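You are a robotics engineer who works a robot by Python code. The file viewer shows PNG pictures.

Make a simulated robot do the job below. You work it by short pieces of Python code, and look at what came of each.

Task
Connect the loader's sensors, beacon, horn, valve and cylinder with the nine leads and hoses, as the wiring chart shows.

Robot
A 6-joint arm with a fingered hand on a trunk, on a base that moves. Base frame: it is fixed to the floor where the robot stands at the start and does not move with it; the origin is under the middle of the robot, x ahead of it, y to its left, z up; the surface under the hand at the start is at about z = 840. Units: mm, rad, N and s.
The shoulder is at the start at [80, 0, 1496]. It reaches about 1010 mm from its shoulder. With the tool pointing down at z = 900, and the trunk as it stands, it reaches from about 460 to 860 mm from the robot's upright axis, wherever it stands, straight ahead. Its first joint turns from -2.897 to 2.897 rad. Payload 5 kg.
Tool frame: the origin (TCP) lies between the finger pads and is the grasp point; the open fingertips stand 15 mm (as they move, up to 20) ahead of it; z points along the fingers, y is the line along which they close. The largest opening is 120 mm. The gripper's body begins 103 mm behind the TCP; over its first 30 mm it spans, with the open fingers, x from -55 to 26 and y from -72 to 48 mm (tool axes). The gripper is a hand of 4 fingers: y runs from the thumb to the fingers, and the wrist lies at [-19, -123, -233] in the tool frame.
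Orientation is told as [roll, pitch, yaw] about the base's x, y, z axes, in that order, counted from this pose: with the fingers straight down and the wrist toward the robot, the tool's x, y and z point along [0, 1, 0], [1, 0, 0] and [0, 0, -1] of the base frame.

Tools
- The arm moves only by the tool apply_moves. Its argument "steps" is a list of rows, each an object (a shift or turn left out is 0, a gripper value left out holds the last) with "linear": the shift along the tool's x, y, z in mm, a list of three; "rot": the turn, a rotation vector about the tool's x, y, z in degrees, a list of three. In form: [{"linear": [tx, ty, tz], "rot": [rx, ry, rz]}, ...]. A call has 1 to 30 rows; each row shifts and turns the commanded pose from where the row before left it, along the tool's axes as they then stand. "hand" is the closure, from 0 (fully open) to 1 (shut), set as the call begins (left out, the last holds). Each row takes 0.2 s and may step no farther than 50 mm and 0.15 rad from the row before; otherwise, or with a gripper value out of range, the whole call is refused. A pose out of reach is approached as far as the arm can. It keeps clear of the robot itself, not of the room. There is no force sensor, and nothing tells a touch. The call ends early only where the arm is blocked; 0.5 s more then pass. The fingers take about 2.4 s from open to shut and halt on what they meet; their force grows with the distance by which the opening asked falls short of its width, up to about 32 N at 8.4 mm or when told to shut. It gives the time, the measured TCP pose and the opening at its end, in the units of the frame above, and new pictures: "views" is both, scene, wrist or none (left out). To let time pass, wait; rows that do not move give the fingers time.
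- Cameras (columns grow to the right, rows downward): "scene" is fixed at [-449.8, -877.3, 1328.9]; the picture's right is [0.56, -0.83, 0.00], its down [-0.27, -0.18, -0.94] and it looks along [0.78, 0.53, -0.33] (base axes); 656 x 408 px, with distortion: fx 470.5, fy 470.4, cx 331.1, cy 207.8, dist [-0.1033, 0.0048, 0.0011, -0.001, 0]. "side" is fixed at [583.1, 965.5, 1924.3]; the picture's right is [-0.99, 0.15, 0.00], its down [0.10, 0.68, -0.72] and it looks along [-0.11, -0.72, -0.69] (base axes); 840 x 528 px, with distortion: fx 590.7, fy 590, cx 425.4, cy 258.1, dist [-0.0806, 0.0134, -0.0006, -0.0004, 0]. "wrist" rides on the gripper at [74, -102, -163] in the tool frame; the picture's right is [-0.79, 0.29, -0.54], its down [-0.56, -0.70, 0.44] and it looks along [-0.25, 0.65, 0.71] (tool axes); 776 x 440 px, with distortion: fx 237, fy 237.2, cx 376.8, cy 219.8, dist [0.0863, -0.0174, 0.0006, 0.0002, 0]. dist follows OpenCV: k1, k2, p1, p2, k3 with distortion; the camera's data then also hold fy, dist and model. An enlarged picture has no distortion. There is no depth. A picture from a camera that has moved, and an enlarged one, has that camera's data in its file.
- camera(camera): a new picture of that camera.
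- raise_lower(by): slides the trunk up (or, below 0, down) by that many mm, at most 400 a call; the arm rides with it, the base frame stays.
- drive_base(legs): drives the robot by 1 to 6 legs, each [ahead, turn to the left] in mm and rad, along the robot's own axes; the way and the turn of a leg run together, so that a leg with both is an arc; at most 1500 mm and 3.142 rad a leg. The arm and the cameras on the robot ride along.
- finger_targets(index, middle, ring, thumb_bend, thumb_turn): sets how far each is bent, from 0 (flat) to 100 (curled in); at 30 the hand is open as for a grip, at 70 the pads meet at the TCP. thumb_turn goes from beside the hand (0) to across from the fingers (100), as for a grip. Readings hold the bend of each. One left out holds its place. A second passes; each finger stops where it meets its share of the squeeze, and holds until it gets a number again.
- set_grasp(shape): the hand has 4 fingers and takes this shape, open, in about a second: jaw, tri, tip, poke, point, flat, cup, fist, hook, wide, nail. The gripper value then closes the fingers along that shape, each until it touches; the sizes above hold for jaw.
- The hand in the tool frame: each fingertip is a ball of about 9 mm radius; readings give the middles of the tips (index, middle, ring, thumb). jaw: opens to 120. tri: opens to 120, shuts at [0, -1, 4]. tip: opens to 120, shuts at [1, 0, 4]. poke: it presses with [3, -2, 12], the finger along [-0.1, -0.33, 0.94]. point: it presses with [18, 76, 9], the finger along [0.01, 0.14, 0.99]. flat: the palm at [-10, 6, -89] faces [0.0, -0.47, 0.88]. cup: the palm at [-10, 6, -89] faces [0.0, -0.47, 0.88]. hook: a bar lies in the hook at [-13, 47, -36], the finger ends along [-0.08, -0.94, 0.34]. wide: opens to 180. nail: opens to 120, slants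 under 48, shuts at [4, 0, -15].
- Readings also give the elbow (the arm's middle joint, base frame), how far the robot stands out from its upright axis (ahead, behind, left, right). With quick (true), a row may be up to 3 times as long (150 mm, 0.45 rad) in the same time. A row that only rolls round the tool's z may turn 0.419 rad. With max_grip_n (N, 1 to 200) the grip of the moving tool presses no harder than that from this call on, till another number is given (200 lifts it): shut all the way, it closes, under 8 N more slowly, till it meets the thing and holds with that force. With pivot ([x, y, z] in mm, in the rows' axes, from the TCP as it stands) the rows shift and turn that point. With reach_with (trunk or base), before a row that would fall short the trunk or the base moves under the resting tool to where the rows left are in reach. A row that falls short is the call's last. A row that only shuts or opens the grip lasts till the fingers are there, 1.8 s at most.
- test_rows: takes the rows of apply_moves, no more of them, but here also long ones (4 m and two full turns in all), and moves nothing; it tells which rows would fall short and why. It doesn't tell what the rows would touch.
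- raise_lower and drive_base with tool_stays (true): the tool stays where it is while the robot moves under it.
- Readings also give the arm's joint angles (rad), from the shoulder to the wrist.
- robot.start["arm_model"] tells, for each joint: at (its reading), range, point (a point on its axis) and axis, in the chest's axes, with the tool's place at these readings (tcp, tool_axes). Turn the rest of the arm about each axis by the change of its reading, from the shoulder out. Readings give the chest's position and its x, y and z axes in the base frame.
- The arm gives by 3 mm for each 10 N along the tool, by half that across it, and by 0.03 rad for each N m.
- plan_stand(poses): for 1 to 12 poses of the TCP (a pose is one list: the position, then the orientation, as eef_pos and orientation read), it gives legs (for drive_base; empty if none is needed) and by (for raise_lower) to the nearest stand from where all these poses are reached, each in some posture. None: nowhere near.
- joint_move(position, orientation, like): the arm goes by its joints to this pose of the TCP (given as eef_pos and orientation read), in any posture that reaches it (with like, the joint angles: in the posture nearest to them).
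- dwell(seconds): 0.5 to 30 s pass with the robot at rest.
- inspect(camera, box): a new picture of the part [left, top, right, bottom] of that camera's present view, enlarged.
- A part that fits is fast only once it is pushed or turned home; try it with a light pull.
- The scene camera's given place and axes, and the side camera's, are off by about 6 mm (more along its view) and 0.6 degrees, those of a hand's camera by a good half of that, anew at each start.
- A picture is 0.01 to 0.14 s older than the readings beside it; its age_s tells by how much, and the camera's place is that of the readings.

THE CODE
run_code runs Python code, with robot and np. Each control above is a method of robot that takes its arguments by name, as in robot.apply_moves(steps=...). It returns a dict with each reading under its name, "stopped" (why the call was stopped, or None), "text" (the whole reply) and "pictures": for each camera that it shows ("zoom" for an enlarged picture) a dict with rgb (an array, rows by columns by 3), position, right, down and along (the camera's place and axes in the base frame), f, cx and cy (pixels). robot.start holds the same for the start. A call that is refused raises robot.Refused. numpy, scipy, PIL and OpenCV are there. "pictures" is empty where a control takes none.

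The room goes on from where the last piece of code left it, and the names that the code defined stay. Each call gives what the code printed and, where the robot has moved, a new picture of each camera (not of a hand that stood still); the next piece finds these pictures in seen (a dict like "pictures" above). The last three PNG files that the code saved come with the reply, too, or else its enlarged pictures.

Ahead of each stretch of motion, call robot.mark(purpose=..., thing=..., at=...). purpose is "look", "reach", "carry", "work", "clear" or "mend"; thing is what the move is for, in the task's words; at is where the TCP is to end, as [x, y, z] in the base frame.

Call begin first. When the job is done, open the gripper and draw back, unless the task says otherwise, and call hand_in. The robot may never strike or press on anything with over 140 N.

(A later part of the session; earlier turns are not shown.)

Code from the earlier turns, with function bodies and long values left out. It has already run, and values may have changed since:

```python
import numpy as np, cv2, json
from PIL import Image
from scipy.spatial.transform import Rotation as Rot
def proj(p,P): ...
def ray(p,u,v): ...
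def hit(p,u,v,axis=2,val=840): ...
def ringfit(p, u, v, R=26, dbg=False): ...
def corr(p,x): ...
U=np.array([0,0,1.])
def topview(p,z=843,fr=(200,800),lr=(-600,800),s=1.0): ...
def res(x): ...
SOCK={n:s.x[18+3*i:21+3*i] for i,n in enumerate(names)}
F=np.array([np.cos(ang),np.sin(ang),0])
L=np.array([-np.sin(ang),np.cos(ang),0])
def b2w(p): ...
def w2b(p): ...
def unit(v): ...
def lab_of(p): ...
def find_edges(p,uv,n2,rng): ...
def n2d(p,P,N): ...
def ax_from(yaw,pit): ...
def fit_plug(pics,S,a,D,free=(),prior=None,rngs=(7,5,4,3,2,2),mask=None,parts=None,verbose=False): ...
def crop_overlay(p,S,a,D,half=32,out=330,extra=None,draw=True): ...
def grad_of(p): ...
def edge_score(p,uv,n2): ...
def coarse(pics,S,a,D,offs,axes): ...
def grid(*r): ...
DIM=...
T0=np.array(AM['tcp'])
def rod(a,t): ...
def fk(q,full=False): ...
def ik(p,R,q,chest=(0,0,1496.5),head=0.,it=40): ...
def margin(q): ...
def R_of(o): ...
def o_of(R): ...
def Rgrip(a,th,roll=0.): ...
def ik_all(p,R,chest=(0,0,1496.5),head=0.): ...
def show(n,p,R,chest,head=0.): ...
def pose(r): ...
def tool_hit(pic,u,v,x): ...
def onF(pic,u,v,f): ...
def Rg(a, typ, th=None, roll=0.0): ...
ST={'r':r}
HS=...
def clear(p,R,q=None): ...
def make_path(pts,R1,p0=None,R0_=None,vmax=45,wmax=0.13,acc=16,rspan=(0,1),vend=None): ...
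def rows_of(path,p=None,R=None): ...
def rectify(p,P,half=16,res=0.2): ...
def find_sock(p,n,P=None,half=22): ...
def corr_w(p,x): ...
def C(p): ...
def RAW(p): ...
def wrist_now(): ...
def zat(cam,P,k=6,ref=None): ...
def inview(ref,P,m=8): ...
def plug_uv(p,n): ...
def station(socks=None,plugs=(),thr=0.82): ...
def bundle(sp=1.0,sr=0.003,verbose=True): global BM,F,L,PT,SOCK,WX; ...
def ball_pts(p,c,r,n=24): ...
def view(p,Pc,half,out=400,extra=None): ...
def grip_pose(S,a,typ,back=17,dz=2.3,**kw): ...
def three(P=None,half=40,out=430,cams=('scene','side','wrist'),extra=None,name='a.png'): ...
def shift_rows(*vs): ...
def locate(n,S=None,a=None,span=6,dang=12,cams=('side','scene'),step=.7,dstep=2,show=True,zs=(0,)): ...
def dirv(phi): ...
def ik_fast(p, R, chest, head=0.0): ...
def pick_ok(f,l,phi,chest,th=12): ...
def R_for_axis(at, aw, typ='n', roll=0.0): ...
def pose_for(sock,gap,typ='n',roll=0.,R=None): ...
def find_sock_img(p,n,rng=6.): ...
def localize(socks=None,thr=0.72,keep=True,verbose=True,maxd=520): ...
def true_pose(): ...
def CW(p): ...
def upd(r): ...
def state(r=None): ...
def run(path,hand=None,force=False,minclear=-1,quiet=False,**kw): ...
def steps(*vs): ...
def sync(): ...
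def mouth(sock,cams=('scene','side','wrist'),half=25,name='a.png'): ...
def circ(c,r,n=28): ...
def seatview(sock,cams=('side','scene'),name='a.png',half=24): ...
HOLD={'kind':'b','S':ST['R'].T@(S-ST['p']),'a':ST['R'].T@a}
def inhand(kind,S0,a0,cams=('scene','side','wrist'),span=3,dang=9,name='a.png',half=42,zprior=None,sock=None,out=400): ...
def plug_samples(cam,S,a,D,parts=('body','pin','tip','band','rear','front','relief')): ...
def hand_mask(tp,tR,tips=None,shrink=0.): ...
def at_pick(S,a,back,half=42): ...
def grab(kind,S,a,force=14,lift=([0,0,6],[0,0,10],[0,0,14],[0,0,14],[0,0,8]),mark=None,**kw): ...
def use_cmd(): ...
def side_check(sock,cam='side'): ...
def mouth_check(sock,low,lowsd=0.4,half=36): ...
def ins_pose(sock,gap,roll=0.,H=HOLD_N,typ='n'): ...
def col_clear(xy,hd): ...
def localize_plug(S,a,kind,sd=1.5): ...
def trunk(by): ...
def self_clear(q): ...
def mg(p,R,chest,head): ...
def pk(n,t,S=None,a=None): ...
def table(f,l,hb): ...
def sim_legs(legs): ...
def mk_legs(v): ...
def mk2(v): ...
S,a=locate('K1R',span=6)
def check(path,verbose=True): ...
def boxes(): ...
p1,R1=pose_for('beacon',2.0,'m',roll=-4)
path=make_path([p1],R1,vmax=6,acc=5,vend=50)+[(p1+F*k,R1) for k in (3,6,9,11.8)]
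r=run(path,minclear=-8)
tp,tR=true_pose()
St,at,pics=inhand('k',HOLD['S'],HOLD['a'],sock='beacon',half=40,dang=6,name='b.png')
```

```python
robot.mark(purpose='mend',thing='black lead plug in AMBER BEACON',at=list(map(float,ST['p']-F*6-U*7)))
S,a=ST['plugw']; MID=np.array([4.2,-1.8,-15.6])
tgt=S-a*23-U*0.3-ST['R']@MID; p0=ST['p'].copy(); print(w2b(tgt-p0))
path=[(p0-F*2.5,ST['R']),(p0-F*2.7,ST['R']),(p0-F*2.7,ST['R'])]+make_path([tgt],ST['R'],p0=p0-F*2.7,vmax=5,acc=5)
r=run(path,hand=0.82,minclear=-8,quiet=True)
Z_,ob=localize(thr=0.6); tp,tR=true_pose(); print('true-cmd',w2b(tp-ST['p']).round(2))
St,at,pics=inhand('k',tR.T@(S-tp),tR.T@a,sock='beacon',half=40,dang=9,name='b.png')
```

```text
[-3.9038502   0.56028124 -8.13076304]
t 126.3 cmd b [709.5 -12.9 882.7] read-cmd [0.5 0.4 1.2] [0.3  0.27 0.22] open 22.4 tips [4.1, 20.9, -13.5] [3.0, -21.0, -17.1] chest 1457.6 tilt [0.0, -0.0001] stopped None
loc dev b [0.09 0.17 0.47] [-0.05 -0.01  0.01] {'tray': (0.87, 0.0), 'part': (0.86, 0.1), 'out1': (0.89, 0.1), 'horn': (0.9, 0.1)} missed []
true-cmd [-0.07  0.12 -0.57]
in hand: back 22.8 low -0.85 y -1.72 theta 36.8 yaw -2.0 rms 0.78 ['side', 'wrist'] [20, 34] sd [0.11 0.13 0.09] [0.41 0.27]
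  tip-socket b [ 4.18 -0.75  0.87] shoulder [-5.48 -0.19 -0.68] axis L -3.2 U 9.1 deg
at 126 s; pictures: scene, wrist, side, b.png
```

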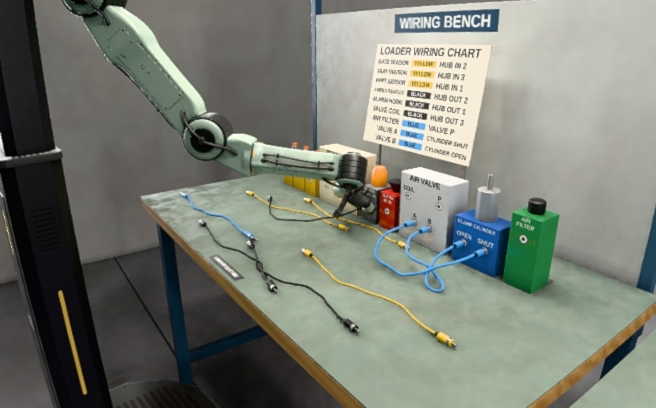

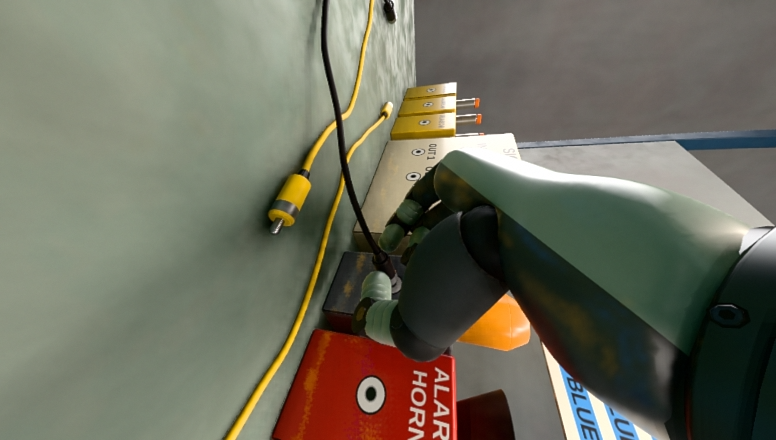

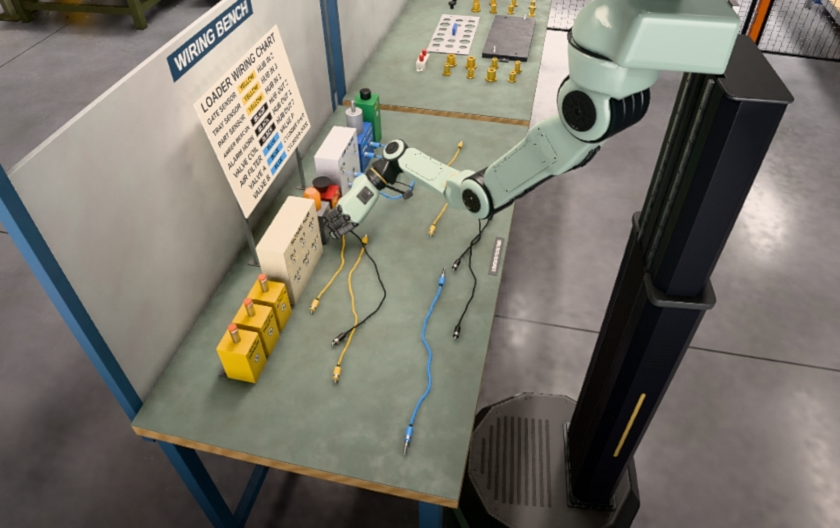

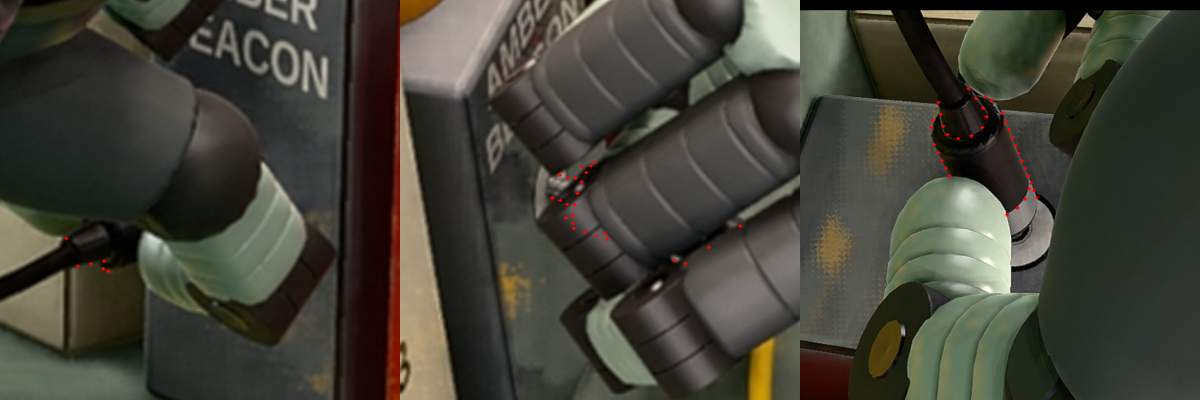

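```python
sync()
robot.mark(purpose='work',thing='black lead plug into AMBER BEACON',at=list(map(float,ST['p']+F*9+U*4)))
r=run(steps([0,0.3,0.2],*[[0,0,0]]*5),hand=1.0,max_grip_n=8,minclear=-8,quiet=True)
assert r['opening']<12
r=run(steps([0.2,-0.5,2.2],[0.3,-0.4,2.1]),minclear=-8,quiet=True)
r=run(steps([0,0,0],[0.5,0,0],[1.5,0,0],[2,0,0],[2,0,0],[2,0,0]),hand=1.0,max_grip_n=22,minclear=-8,quiet=True)
seatview('beacon')
Z_,ob=localize(thr=0.6,keep=False); tp,tR=true_pose(); print('true-cmd',w2b(tp-ST['p']).round(2))
St,at,pics=inhand('k',tR.T@(SOCK['beacon']-F*1-tp),tR.T@F,sock='beacon',half=40,dang=6,name='b.png')
```

```text
true-cmd [-0.07  0.12 -0.57] [0.3  0.22 0.3 ]
t 129.3 cmd b [709.5 -12.5 882.3] read-cmd [0.4 0.4 1.6] [-0.    0.05 -0.08] open 7.1 tips [4.7, 11.0, -14.5] [3.1, -17.8, -16.9] chest 1457.7 tilt [0.0002, -0.0002] stopped None
t 130.2 cmd b [710.  -13.4 886.6] read-cmd [-0.4  1.7 -0. ] [ 0.12  0.16 -0.13] open 7.2 tips [5.5, 11.3, -14.0] [3.1, -17.8, -16.9] chest 1460.1 tilt [0.0004, -0.0003] stopped None
t 131.7 cmd b [718.  -13.4 886.6] read-cmd [-5.7  1.  -0. ] [0.06 0.1  0.04] open 7.9 tips [7.1, 9.4, -15.0] [3.3, -15.8, -18.2] chest 1457.8 tilt [-0.001, -0.0002] stopped None
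loc dev b [-0.08  0.13  0.38] [-0.04 -0.    0.03] {'tray': (0.87, 0.2), 'part': (0.86, 0.1), 'in1': (0.65, 0.2), 'out1': (0.89, 0.0), 'out2': (0.89, 0.1), 'horn': (0.9, 0.1)} missed []
true-cmd [-5.26  0.48 -0.75]
in hand: back 24.9 low -1.83 y -2.50 theta 46.2 yaw 2.5 rms 0.54 ['side', 'wrist'] [12, 14] sd [0.15 0.22 0.12] [0.54 0.32]
  tip-socket b [10.07  1.26  0.37] shoulder [0.27 0.94 0.38] axis L 1.9 U -0.1 deg
at 132 s; pictures: scene, wrist, side, a.png, b.png
```

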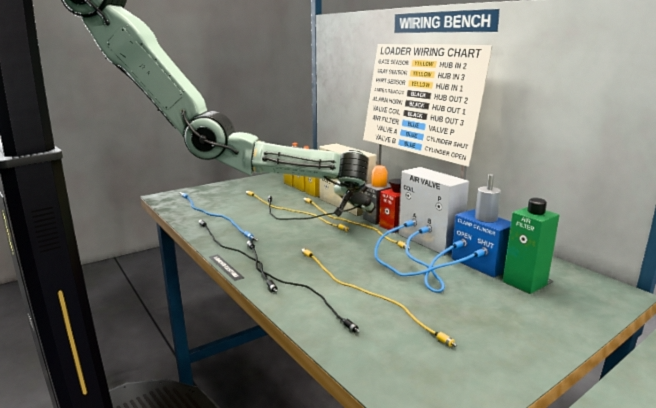

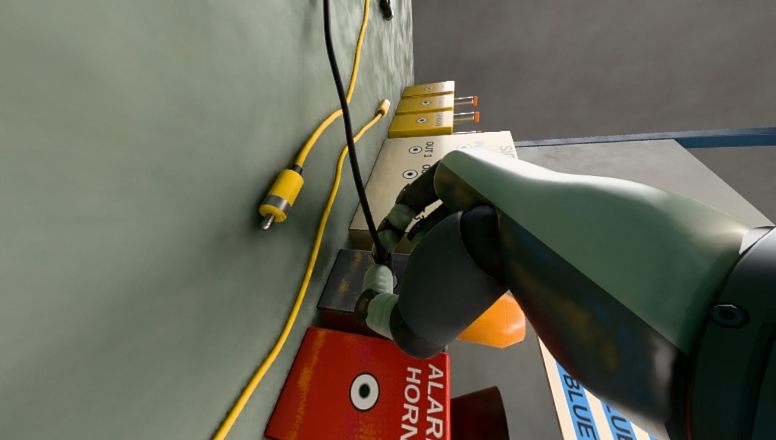

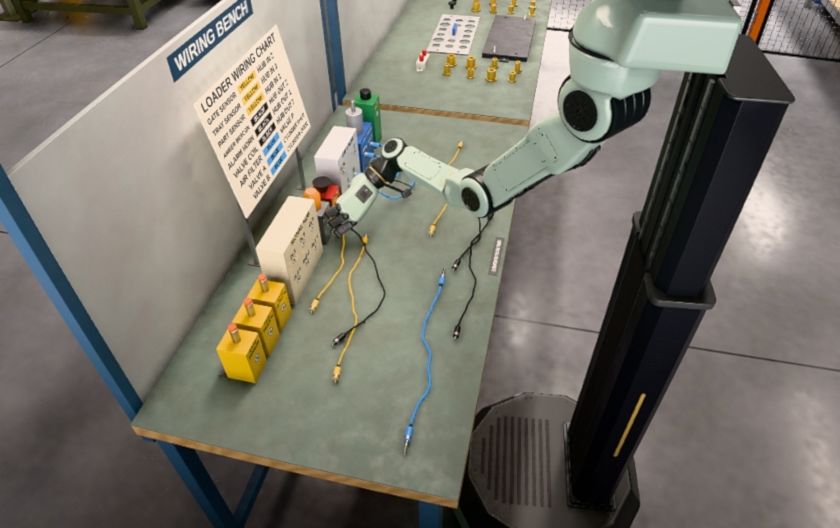

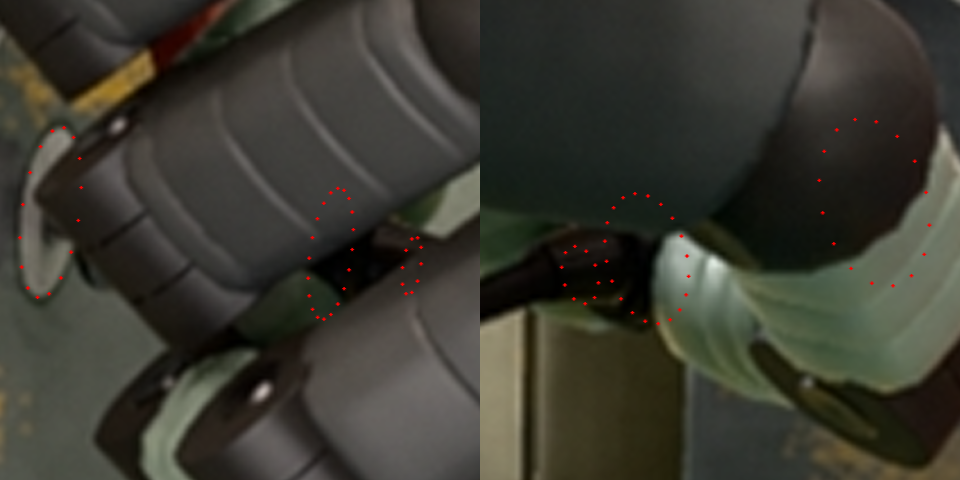

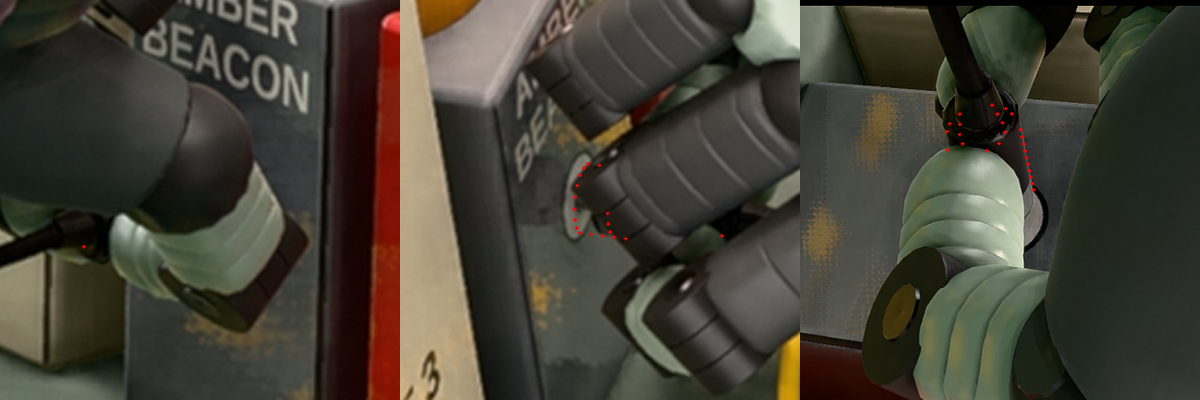

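```python
import inspect as _i
wrist_now()
P=SOCK['beacon']; ims=[]
for c in ('side','scene','wrist'):
    q=C(zat(c,P-F*20,k=6 if c!='wrist' else 4))
    if c=='wrist': q=CW(q)
    ims.append(view(q,P-F*20,30,520,None))
Image.fromarray(np.hstack(ims)).save('b.png')
seatview('beacon')
print(DIM)
```

```text
{'y': {'R': 6.95, 'Lb': 29.7, 'b1': 1.9, 'b2': 8.8, 'rp': 2.4, 'Lp': 9.8, 'np': 4, 'r1': 4.2, 'r2': 2.8}, 'b': {'R': 6.95, 'Lb': 29.7, 'b1': 1.9, 'b2': 8.8, 'rp': 2.9, 'Lp': 29.8, 'np': 12, 'r1': 4.2, 'r2': 2.8}, 'k': {'R': 6.95, 'Lb': 29.7, 'b1': 1.9, 'b2': 8.8, 'rp': 2.4, 'Lp': 9.8, 'np': 4, 'r1': 4.2, 'r2': 2.8}}
at 132 s; pictures: b.png, a.png
```

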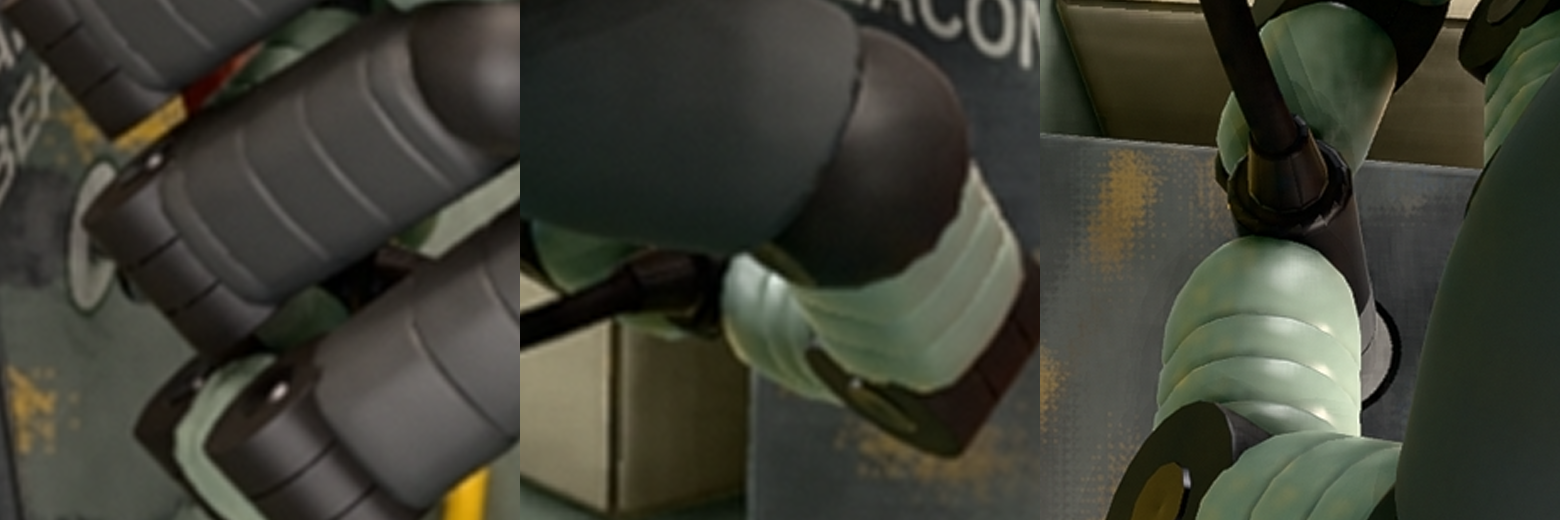

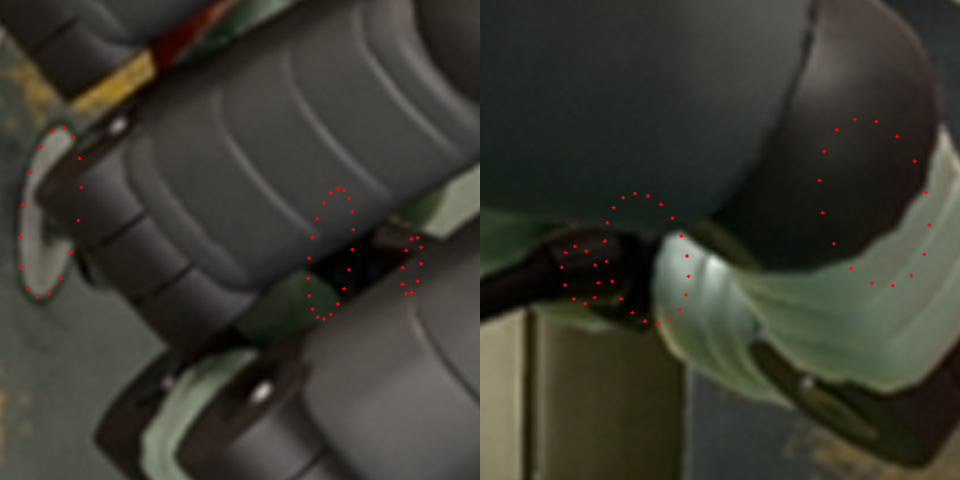

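```python
tp,tR=true_pose(); print(w2b(tp), w2b(ST['p']))
print(check([(tp,tR)],verbose=True))
```

```text
[712.71218136 -12.89523477 885.89307366] [717.96885871 -13.38002693 886.63943053]
1 rows; ik True margin 0.39 maxdq 0.01 self 166 clear [(3.3, 'bh', 'rPIP'), (13.1, 'dome', 'rPIP'), (22.5, 'hub', 'rPIP')] qend [ 0.78  0.54  0.92  1.05 -1.45 -2.61]
(np.True_, [(3.3, 'bh', 'rPIP'), (13.1, 'dome', 'rPIP'), (22.5, 'hub', 'rPIP')])
at 132 s; pictures: none, as the robot has not moved
```

```python
print(HS.round(1))
tp,tR=true_pose()
pr=tR@np.array([-37,18,-46.])+tp; pr2=tR@np.array([-37,-10,-52.])+tp
print(w2b(pr),w2b(pr2))
ims=[]
for c in ('side','scene','wrist'):
    q=C(zat(c,pr,k=5 if c!='wrist' else 2))
    if c=='wrist': q=CW(q)
    foot=pr+F*(723.1-pr@F)
    ims.append(view(q,pr,60,520,np.vstack([pr,pr2,foot,circ(foot,13,16)])))
Image.fromarray(np.hstack(ims)).save('b.png')
```

```text
[[   4.5   20.   -15.     9. ]
 [   7.    41.   -23.    10.5]
 [  11.    48.   -48.    13. ]
 [  13.    41.   -73.    13. ]
 [  15.    34.   -98.    15. ]
 [   2.3  -23.   -16.5    9. ]
 [   2.   -48.   -20.    10.5]
 [   1.   -52.   -58.    14. ]
 [   0.   -39.  -104.    22. ]
 [ -12.     5.   -36.    12. ]
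 [ -10.    38.   -42.    12. ]
 [ -38.   -15.   -46.    13. ]
 [ -38.    24.   -45.    13. ]
 [ -38.    28.   -88.    15. ]
 [ -15.     0.  -115.    40. ]
 [ -19.   -45.  -145.    42. ]
 [ -19.   -75.  -175.    42. ]
 [ -19.  -123.  -233.    48. ]
 [  74.  -116.  -177.    26. ]]
[705.54214818   0.63485925 945.68042333] [700.918044   -27.55331996 947.69144631]
at 132 s; pictures: b.png
```

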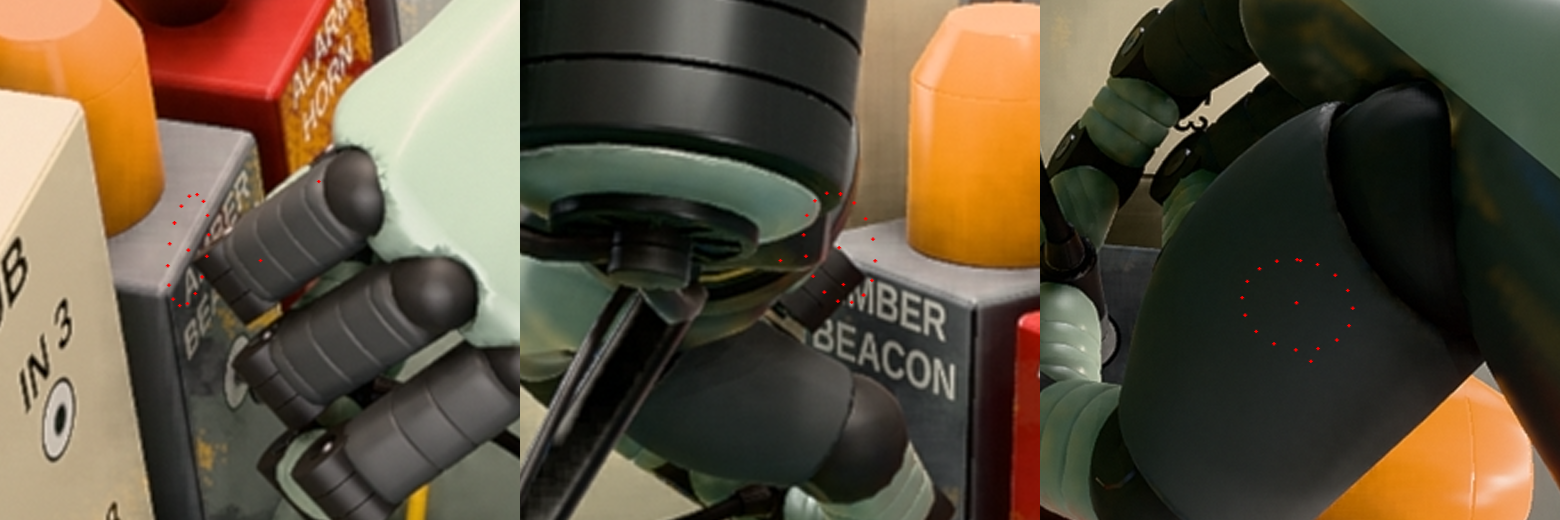

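```python
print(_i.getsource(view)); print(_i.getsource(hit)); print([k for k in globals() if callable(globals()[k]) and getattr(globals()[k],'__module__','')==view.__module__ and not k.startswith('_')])
c0=pr+b2w([8,5,-5])
ims=[]; QQ={}
for c in ('side','scene'):
    q=C(zat(c,c0,k=6)); QQ[c]=q
    ims.append(view(q,c0,30,720,None))
Image.fromarray(np.hstack(ims)).save('b.png')
```

```text
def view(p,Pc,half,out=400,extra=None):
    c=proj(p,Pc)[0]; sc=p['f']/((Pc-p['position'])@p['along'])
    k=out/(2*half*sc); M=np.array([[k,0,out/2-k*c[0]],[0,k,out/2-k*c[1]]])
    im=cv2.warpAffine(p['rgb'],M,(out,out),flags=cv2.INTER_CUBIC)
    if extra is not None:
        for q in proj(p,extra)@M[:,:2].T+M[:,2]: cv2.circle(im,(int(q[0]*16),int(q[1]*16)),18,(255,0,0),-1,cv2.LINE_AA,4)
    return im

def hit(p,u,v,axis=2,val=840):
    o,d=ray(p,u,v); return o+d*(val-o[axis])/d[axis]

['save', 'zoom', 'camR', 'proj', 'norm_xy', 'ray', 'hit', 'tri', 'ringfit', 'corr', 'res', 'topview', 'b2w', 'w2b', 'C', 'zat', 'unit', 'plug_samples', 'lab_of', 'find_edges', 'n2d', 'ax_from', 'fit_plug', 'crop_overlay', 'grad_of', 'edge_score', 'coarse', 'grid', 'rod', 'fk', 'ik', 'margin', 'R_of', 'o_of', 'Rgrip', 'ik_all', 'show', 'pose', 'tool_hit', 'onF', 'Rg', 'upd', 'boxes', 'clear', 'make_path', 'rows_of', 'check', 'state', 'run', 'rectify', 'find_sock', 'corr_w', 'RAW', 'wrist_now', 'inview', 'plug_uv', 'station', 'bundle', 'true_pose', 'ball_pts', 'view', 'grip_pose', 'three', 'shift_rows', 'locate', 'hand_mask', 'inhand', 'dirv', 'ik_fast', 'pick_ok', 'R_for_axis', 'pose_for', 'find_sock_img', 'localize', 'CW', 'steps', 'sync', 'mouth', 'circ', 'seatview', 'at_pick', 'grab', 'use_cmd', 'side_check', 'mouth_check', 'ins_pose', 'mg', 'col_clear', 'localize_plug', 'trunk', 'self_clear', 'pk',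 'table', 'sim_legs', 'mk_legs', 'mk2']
at 132 s; pictures: b.png
```

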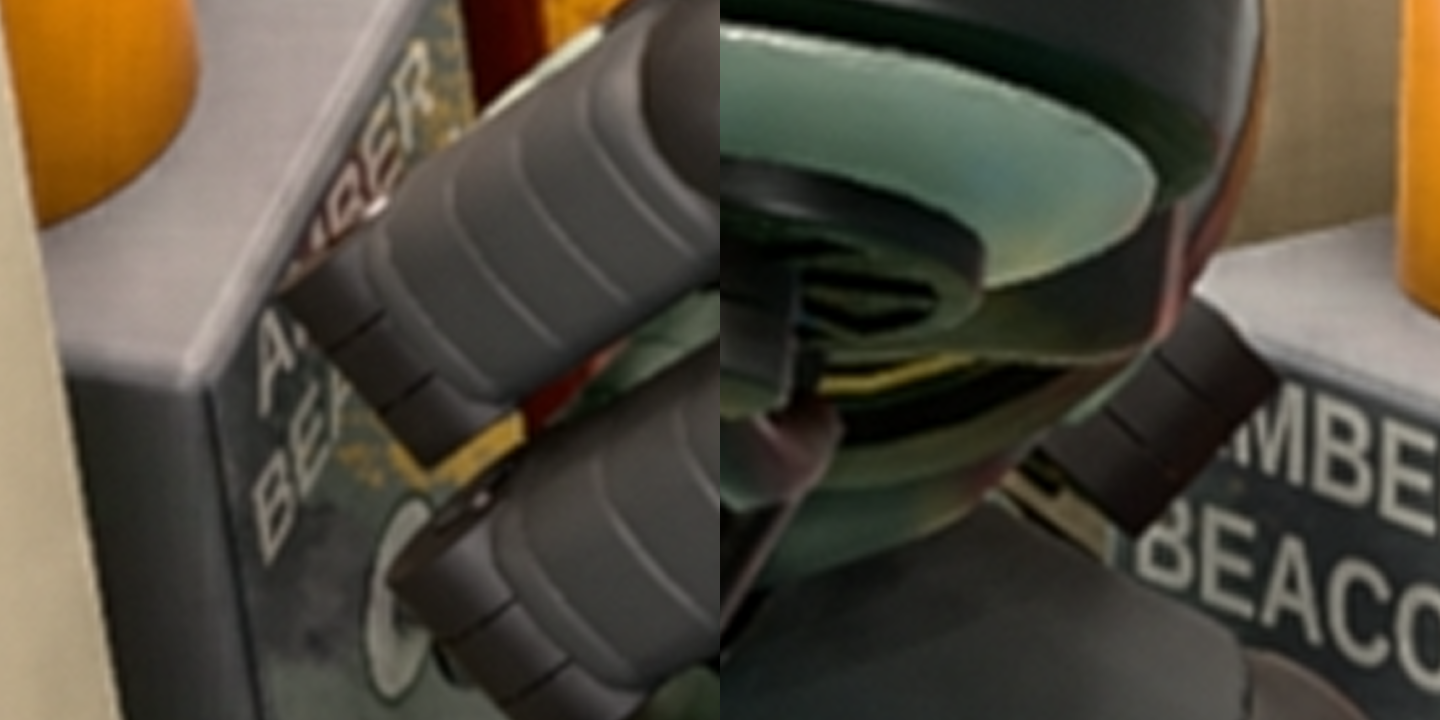

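```python
def unview(p,Pc,half,out,x,y):
    c=proj(p,Pc)[0]; sc=p['f']/((Pc-p['position'])@p['along']); k=out/(2*half*sc)
    return (x-out/2)/k+c[0],(y-out/2)/k+c[1]
for c,(x,y),(x2,y2) in (('side',(277,293),(432,468)),('scene',(563,375),(415,538))):
    for xx,(a_,b_) in ((-46,(x,y)),(-26,(x2,y2))):
        o,d=ray(QQ[c],*unview(QQ[c],c0,30,720,a_,b_)); ot,dt=tR.T@(o-tp),tR.T@d
        for dx in (-2,0,2):
            pt=ot+dt*(xx+dx-ot[0])/dt[0]; print(c,xx+dx,pt.round(1),w2b(tR@pt+tp).round(1))
```

```text
side -48 [-48.   24.7 -37.4] [719.5   7.1 948.1]
side -46 [-46.   15.9 -29.8] [723.4  -1.3 940.7]
side -44 [-44.    7.1 -22.2] [727.4  -9.6 933.3]
side -28 [-28.   23.5 -34.1] [707.9   7.2 931.4]
side -26 [-26.   15.2 -27. ] [711.5  -0.6 924.4]
side -24 [-24.    7.  -19.9] [715.1  -8.3 917.4]
scene -48 [-48.   13.3 -25.8] [727.7  -3.9 939.2]
scene -46 [-46.    5.2 -33.4] [720.7 -12.1 942.4]
scene -44 [-44.   -2.8 -41.1] [713.7 -20.4 945.7]
scene -28 [-28.    7.8 -33.3] [708.3  -8.4 929.6]
scene -26 [-26.   -0.9 -41.6] [700.8 -17.3 933.3]
scene -24 [-24.   -9.7 -49.9] [693.4 -26.3 937. ]
at 132 s; pictures: none, as the robot has not moved
```

```python
robot.mark(purpose='work',thing='black lead plug into AMBER BEACON',at=b2w([722,-13.4,888]).tolist())
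mid=np.array([4.2,-2.2,-15.6])
p0,R0=ST['p'].copy(),ST['R'].copy(); G=p0+R0@mid
path=[]
for d,ang in ((-2,0),(-3.8,-1.5),(-4.2,-4),(-4.2,-6.2),(-4.2,-7)):
    R=rod(L,np.radians(ang))@R0; path.append((G+F*d-R@mid,R))
print(check(path))
r=run(path,max_grip_n=16,minclear=-4)
print(r['fingertips'],r['bend'])
localize(thr=0.6); tp,tR=true_pose(); print('true',w2b(tp),'pinch',w2b(tp+tR@mid))
P=SOCK['beacon']; ims=[]
for c in ('side','scene','wrist'):
    q=C(zat(c,P-F*20,k=6 if c!='wrist' else 4))
    if c=='wrist': q=CW(q)
    ims.append(view(q,P-F*20,30,520,np.vstack([circ(P-F*29.5,6.6,20),circ(P-F*38,2.9,10),circ(P,8.6,16)])))
Image.fromarray(np.hstack(ims)).save('b.png')
```

```text
5 rows; ik True margin 0.74 maxdq 1.68 self 164 clear [(0.3, 'bh', 'rPIP'), (10.0, 'dome', 'rPIP'), (19.9, 'hub', 'iDIP')] qend [ 0.66  0.45  1.23  0.6  -1.2  -1.01]
(np.False_, [(0.3, 'bh', 'rPIP'), (10.0, 'dome', 'rPIP'), (19.9, 'hub', 'iDIP')])
5 rows; ik True margin 0.74 maxdq 1.68 self 164 clear [(0.3, 'bh', 'rPIP'), (10.0, 'dome', 'rPIP'), (19.9, 'hub', 'iDIP')] qend [ 0.66  0.45  1.23  0.6  -1.2  -1.01]
Traceback (most recent call last):
  File "code90", line 8, in <module>
    r=run(path,max_grip_n=16,minclear=-4)
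  File "code39", line 10, in run
    if not force and (not ok or w[0][0]<minclear): raise RuntimeError('path check failed '+str(w))
                                                   ^^^^^^^^^^^^^^^^^^^^^^^^^^^^^^^^^^^^^^^^^^^^^^^
RuntimeError: path check failed [(0.3, 'bh', 'rPIP'), (10.0, 'dome', 'rPIP'), (19.9, 'hub', 'iDIP')]
at 132 s; pictures: none, as the robot has not moved
```

```python
import types
used=set()
def walk(co):
    used.update(co.co_names)
    for c_ in co.co_consts:
        if isinstance(c_,types.CodeType): walk(c_)
for k_,v_ in list(globals().items()):
    if isinstance(v_,types.FunctionType) and v_.__module__==view.__module__: walk(v_.__code__)
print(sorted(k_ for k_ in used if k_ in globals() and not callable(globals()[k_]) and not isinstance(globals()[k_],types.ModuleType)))
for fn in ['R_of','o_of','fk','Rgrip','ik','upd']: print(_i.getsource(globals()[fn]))
```

```text
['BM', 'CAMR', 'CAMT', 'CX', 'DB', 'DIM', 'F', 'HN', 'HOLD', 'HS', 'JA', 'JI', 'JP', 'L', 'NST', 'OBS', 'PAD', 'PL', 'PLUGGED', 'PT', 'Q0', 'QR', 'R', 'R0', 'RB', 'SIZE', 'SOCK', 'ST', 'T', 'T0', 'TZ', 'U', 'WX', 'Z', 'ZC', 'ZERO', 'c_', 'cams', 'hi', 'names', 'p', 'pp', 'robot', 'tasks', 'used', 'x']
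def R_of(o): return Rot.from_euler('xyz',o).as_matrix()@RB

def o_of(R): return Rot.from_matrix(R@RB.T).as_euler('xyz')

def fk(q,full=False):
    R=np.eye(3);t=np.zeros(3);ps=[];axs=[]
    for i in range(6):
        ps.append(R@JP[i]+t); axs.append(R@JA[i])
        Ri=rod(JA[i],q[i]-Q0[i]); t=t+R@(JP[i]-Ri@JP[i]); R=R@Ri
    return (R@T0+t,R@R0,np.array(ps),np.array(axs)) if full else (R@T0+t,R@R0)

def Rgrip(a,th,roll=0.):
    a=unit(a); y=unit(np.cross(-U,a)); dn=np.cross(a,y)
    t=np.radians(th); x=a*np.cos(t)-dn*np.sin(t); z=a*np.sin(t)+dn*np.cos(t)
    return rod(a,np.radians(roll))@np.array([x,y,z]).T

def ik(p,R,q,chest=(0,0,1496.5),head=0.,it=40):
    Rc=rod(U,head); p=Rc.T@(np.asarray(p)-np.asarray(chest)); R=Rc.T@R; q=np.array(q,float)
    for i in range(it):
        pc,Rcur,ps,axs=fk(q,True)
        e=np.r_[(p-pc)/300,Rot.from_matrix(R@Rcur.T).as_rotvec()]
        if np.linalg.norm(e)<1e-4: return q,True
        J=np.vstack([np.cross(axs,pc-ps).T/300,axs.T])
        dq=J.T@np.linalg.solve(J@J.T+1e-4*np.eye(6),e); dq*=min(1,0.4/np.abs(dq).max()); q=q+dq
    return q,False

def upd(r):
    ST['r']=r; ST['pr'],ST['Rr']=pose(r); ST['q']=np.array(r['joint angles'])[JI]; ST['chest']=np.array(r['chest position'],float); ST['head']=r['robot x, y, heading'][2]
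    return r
at 132 s; pictures: none, as the robot has not moved
```

```python
am=robot.start['arm_model']; print(am if isinstance(am,str) else {k_:(v_ if k_ in('tcp','tool_axes') else '...') for k_,v_ in am.items()}); print(T0)
def _try(M):
    global R0
    R0=M; a_,b_=fk(ST['q']); Rc=rod(U,ST['head']); return np.linalg.norm(Rc@a_+ST['chest']-ST['pr']), np.degrees(Rot.from_matrix((Rc@b_)@ST['Rr'].T).magnitude())
ta=np.array(am['tool_axes'],float)
print(_try(ta),_try(ta.T))
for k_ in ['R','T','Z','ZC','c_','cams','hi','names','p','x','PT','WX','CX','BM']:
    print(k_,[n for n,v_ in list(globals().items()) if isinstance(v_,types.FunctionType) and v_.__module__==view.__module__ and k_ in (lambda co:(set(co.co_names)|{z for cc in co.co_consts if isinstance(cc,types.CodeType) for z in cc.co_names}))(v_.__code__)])
```

```text
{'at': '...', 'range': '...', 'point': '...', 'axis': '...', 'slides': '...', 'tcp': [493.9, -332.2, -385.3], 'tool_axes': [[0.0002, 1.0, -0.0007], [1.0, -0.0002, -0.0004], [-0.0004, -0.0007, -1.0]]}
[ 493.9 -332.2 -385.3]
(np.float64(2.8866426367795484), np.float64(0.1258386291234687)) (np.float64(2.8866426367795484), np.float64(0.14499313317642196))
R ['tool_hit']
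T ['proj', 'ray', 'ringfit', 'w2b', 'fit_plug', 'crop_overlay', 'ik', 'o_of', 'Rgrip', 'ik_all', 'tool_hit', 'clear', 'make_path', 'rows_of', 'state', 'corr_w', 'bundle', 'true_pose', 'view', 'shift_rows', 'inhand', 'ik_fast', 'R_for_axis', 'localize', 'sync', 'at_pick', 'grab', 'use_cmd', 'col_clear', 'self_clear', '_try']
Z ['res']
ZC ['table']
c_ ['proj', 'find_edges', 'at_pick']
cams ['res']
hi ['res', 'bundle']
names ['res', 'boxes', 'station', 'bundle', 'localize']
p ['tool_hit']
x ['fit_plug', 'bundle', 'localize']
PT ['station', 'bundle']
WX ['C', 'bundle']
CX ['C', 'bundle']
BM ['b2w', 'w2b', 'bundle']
at 132 s; pictures: none, as the robot has not moved
```

```python
u_,_,v_=np.linalg.svd(ta.T); R0=u_@v_
MID=np.array([4.2,-2.2,-15.6])
def pivot_path(seq,axis):
    pa,Ra=ST['p'].copy(),ST['R'].copy(); G=pa+Ra@MID; out=[]
    for d,ang in seq:
        R=rod(axis,np.radians(ang))@Ra; out.append((G+b2w(d)-R@MID,R))
    return out
def look3(sock,name='b.png',half=30):
    wrist_now(); P=SOCK[sock]; ims=[]
    for c in ('side','scene','wrist'):
        q=C(zat(c,P-F*20,k=6 if c!='wrist' else 4))
        if c=='wrist': q=CW(q)
        ims.append(view(q,P-F*20,half,520,np.vstack([circ(P-F*29.5,6.6,20),circ(P-F*38,2.9,10),circ(P,8.6,16)])))
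    Image.fromarray(np.hstack(ims)).save(name)
path=pivot_path([([-2,0,0],0),([-3.8,0,0],-1.5),([-4.2,0,0],-4),([-4.2,0,0],-6.2),([-4.2,0,0],-7)],L)
r=run(path,max_grip_n=16,minclear=-4)
print(r['fingertips'],r['bend'])
localize(thr=0.6); tp,tR=true_pose(); print('true',w2b(tp),'pinch',w2b(tp+tR@MID))
look3('beacon')
```

```text
5 rows; ik True margin 0.26 maxdq 0.04 self 160 clear [(0.3, 'bh', 'rPIP'), (10.0, 'dome', 'rPIP'), (19.9, 'hub', 'iDIP')] qend [ 0.8   0.51  0.92  1.14 -1.42 -2.74]
t 133.0 cmd b [714.6 -13.4 888.4] read-cmd [-1.2 -0.2 -1.2] [-0.33  0.19 -0.43] open 6.3 tips [7.1, 9.4, -15.0] [2.7, -16.5, -16.1] chest 1458.0 tilt [0.0001, -0.0004] stopped None
[[7.1, 9.4, -15.0], [-11.0, -2.6, -69.9], [-32.5, -3.6, -77.9], [2.7, -16.5, -16.1]] [75.0, 100.0, 100.0, 48.0, 100.0]
loc dev b [ 0.7  -0.1   1.14] [-0.12 -0.02  0.03] {'tray': (0.84, 0.2), 'part': (0.85, 0.1), 'out1': (0.88, 0.1), 'out2': (0.89, 0.2), 'horn': (0.89, 0.2)} missed []
true [712.65190811 -12.75397056 887.17250197] pinch [697.65505611 -15.25030147 893.063407  ]
at 133 s; pictures: scene, wrist, side, b.png
```

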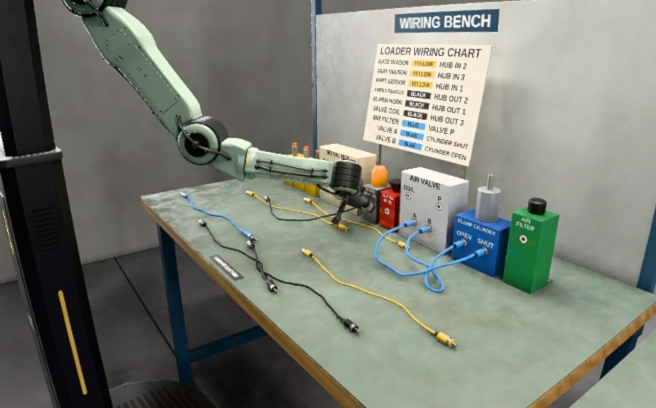

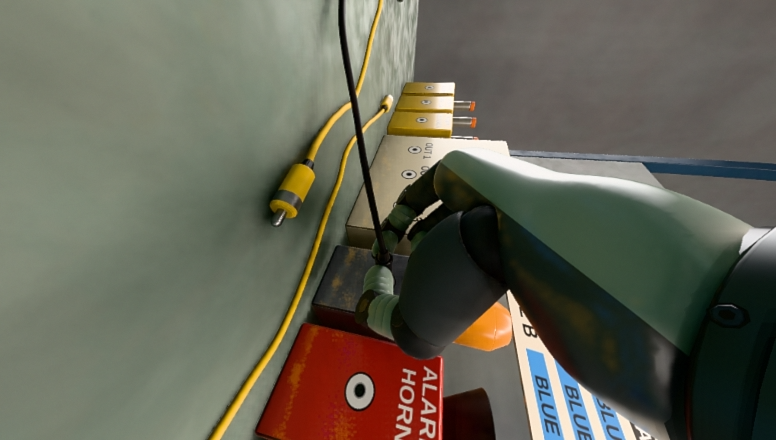

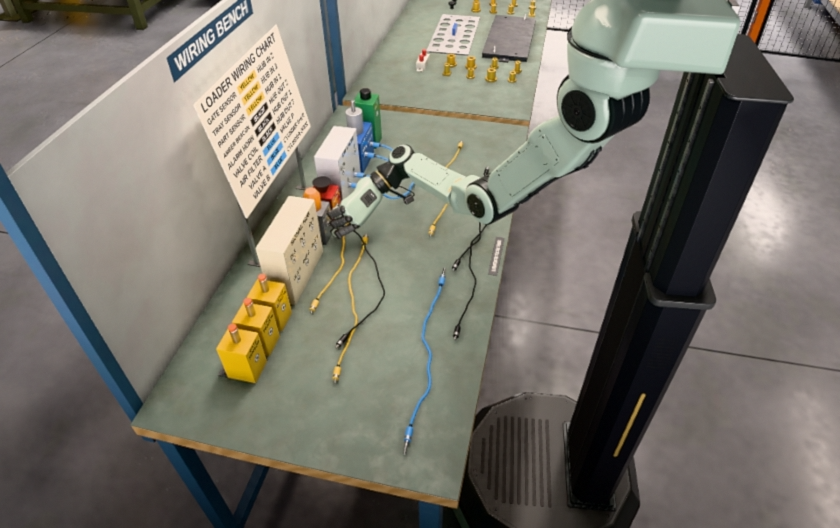

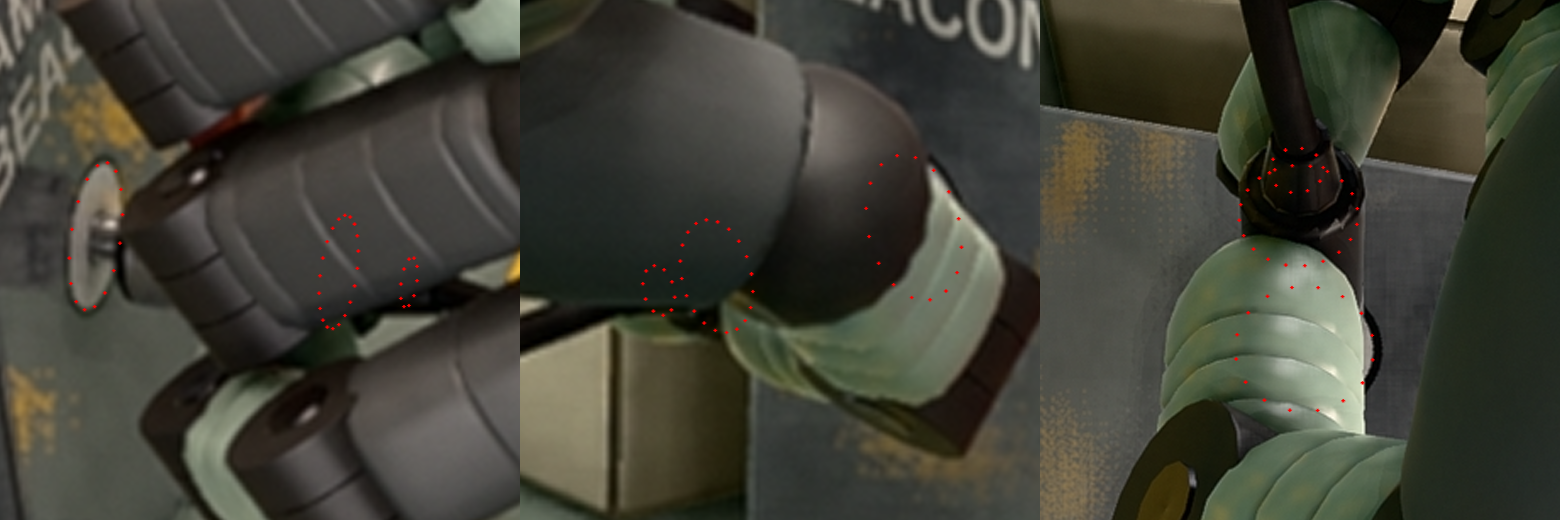

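```python
r=run(steps([0,0,0],[3,0,0.3],[3,0,0.3],[2.5,0,0]),max_grip_n=22,minclear=-8,quiet=True)
print(r['fingertips'],r['bend'])
localize(thr=0.6); tp,tR=true_pose(); print('true',w2b(tp),'pinch',w2b(tp+tR@MID))
look3('beacon')
```

```text
t 134.1 cmd b [723.1 -13.4 889. ] read-cmd [-5.   0.8 -0.2] [-0.21  0.13 -0.49] open 6.5 tips [8.7, 9.4, -14.1] [5.2, -16.3, -16.6] chest 1457.0 tilt [-0.0005, -0.0002] stopped None
[[8.7, 9.4, -14.1], [-11.0, -2.6, -69.9], [-33.0, -5.2, -77.9], [5.2, -16.3, -16.6]] [75.0, 100.0, 100.0, 48.0, 100.0]
loc dev b [ 0.85 -1.3  -0.74] [-0.05  0.01 -0.01] {'tray': (0.84, 0.1), 'part': (0.84, 0.0), 'out1': (0.88, 0.1), 'out2': (0.89, 0.2), 'horn': (0.89, 0.0)} missed ['in1']
true [718.73770274 -13.69916154 888.09929658] pinch [703.72122347 -16.17609277 893.94824194]
at 134 s; pictures: scene, wrist, side, b.png
```

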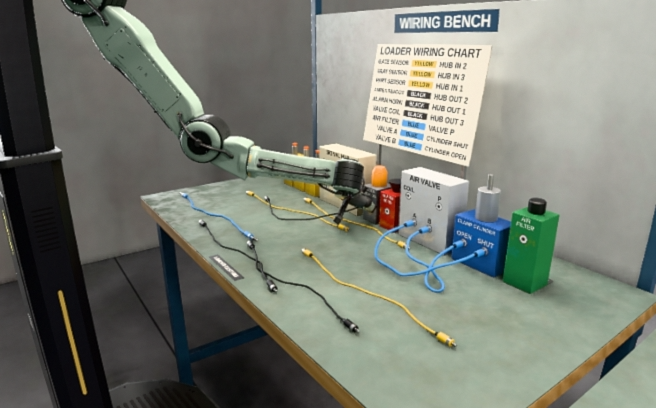

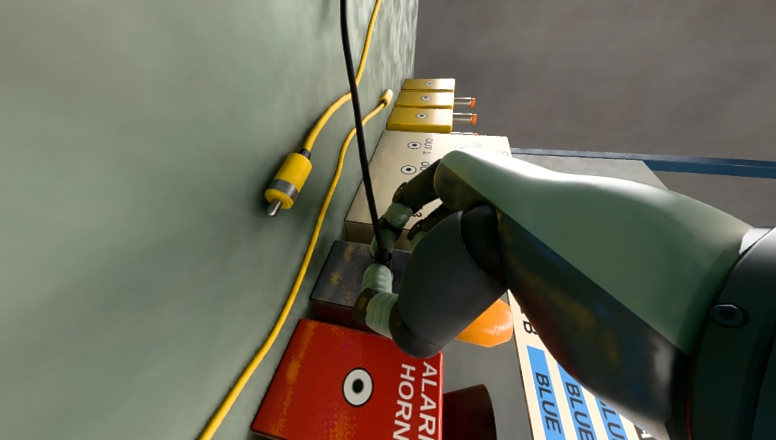

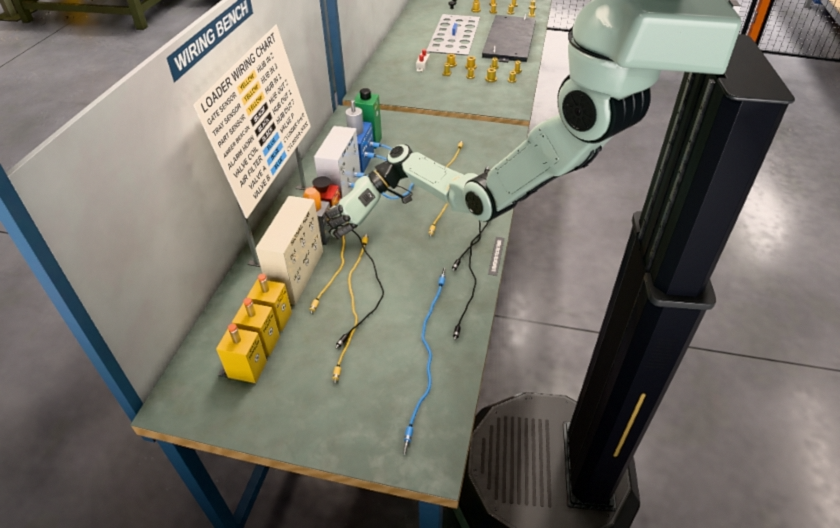

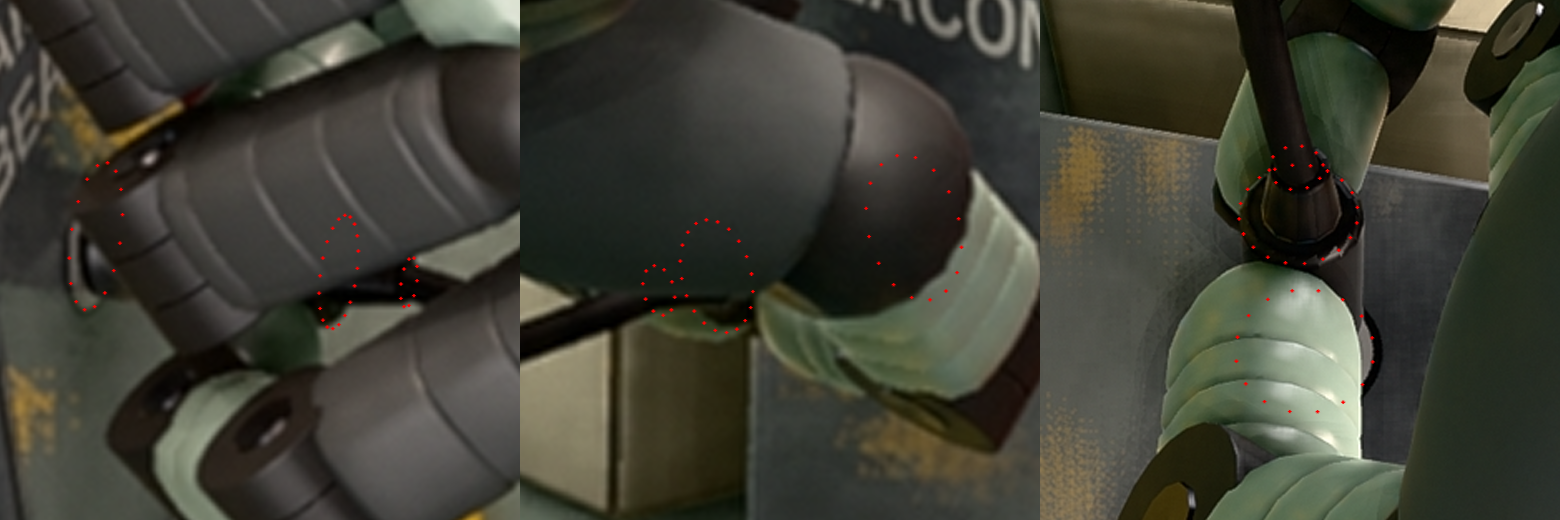

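```python
r=run(steps([-3,0,0],[-3,0,0],[-2.5,0,0]),minclear=-9,quiet=True)
print(r['fingertips'],r['bend'])
localize(thr=0.6); tp,tR=true_pose(); print('true',w2b(tp),'pinch',w2b(tp+tR@MID))
look3('beacon')
```

```text
t 135.1 cmd b [714.6 -13.4 889. ] read-cmd [ 2.4  1.  -0.4] [-0.27  0.13 -0.32] open 4.7 tips [4.7, 10.0, -14.5] [4.6, -16.7, -15.6] chest 1457.5 tilt [0.0008, -0.0003] stopped None
[[4.7, 10.0, -14.5], [-11.0, -2.6, -69.9], [-33.0, -5.2, -77.9], [4.6, -16.7, -15.6]] [75.0, 100.0, 100.0, 48.0, 100.0]
loc dev b [-1.2  -0.46  0.28] [-0.02 -0.   -0.01] {'tray': (0.84, 0.1), 'part': (0.84, 0.1), 'out1': (0.88, 0.1), 'out2': (0.89, 0.2), 'horn': (0.9, 0.1)} missed []
true [716.05341743 -11.63587636 886.86740609] pinch [701.06692235 -14.16213402 892.77189484]
at 135 s; pictures: scene, wrist, side, b.png
```

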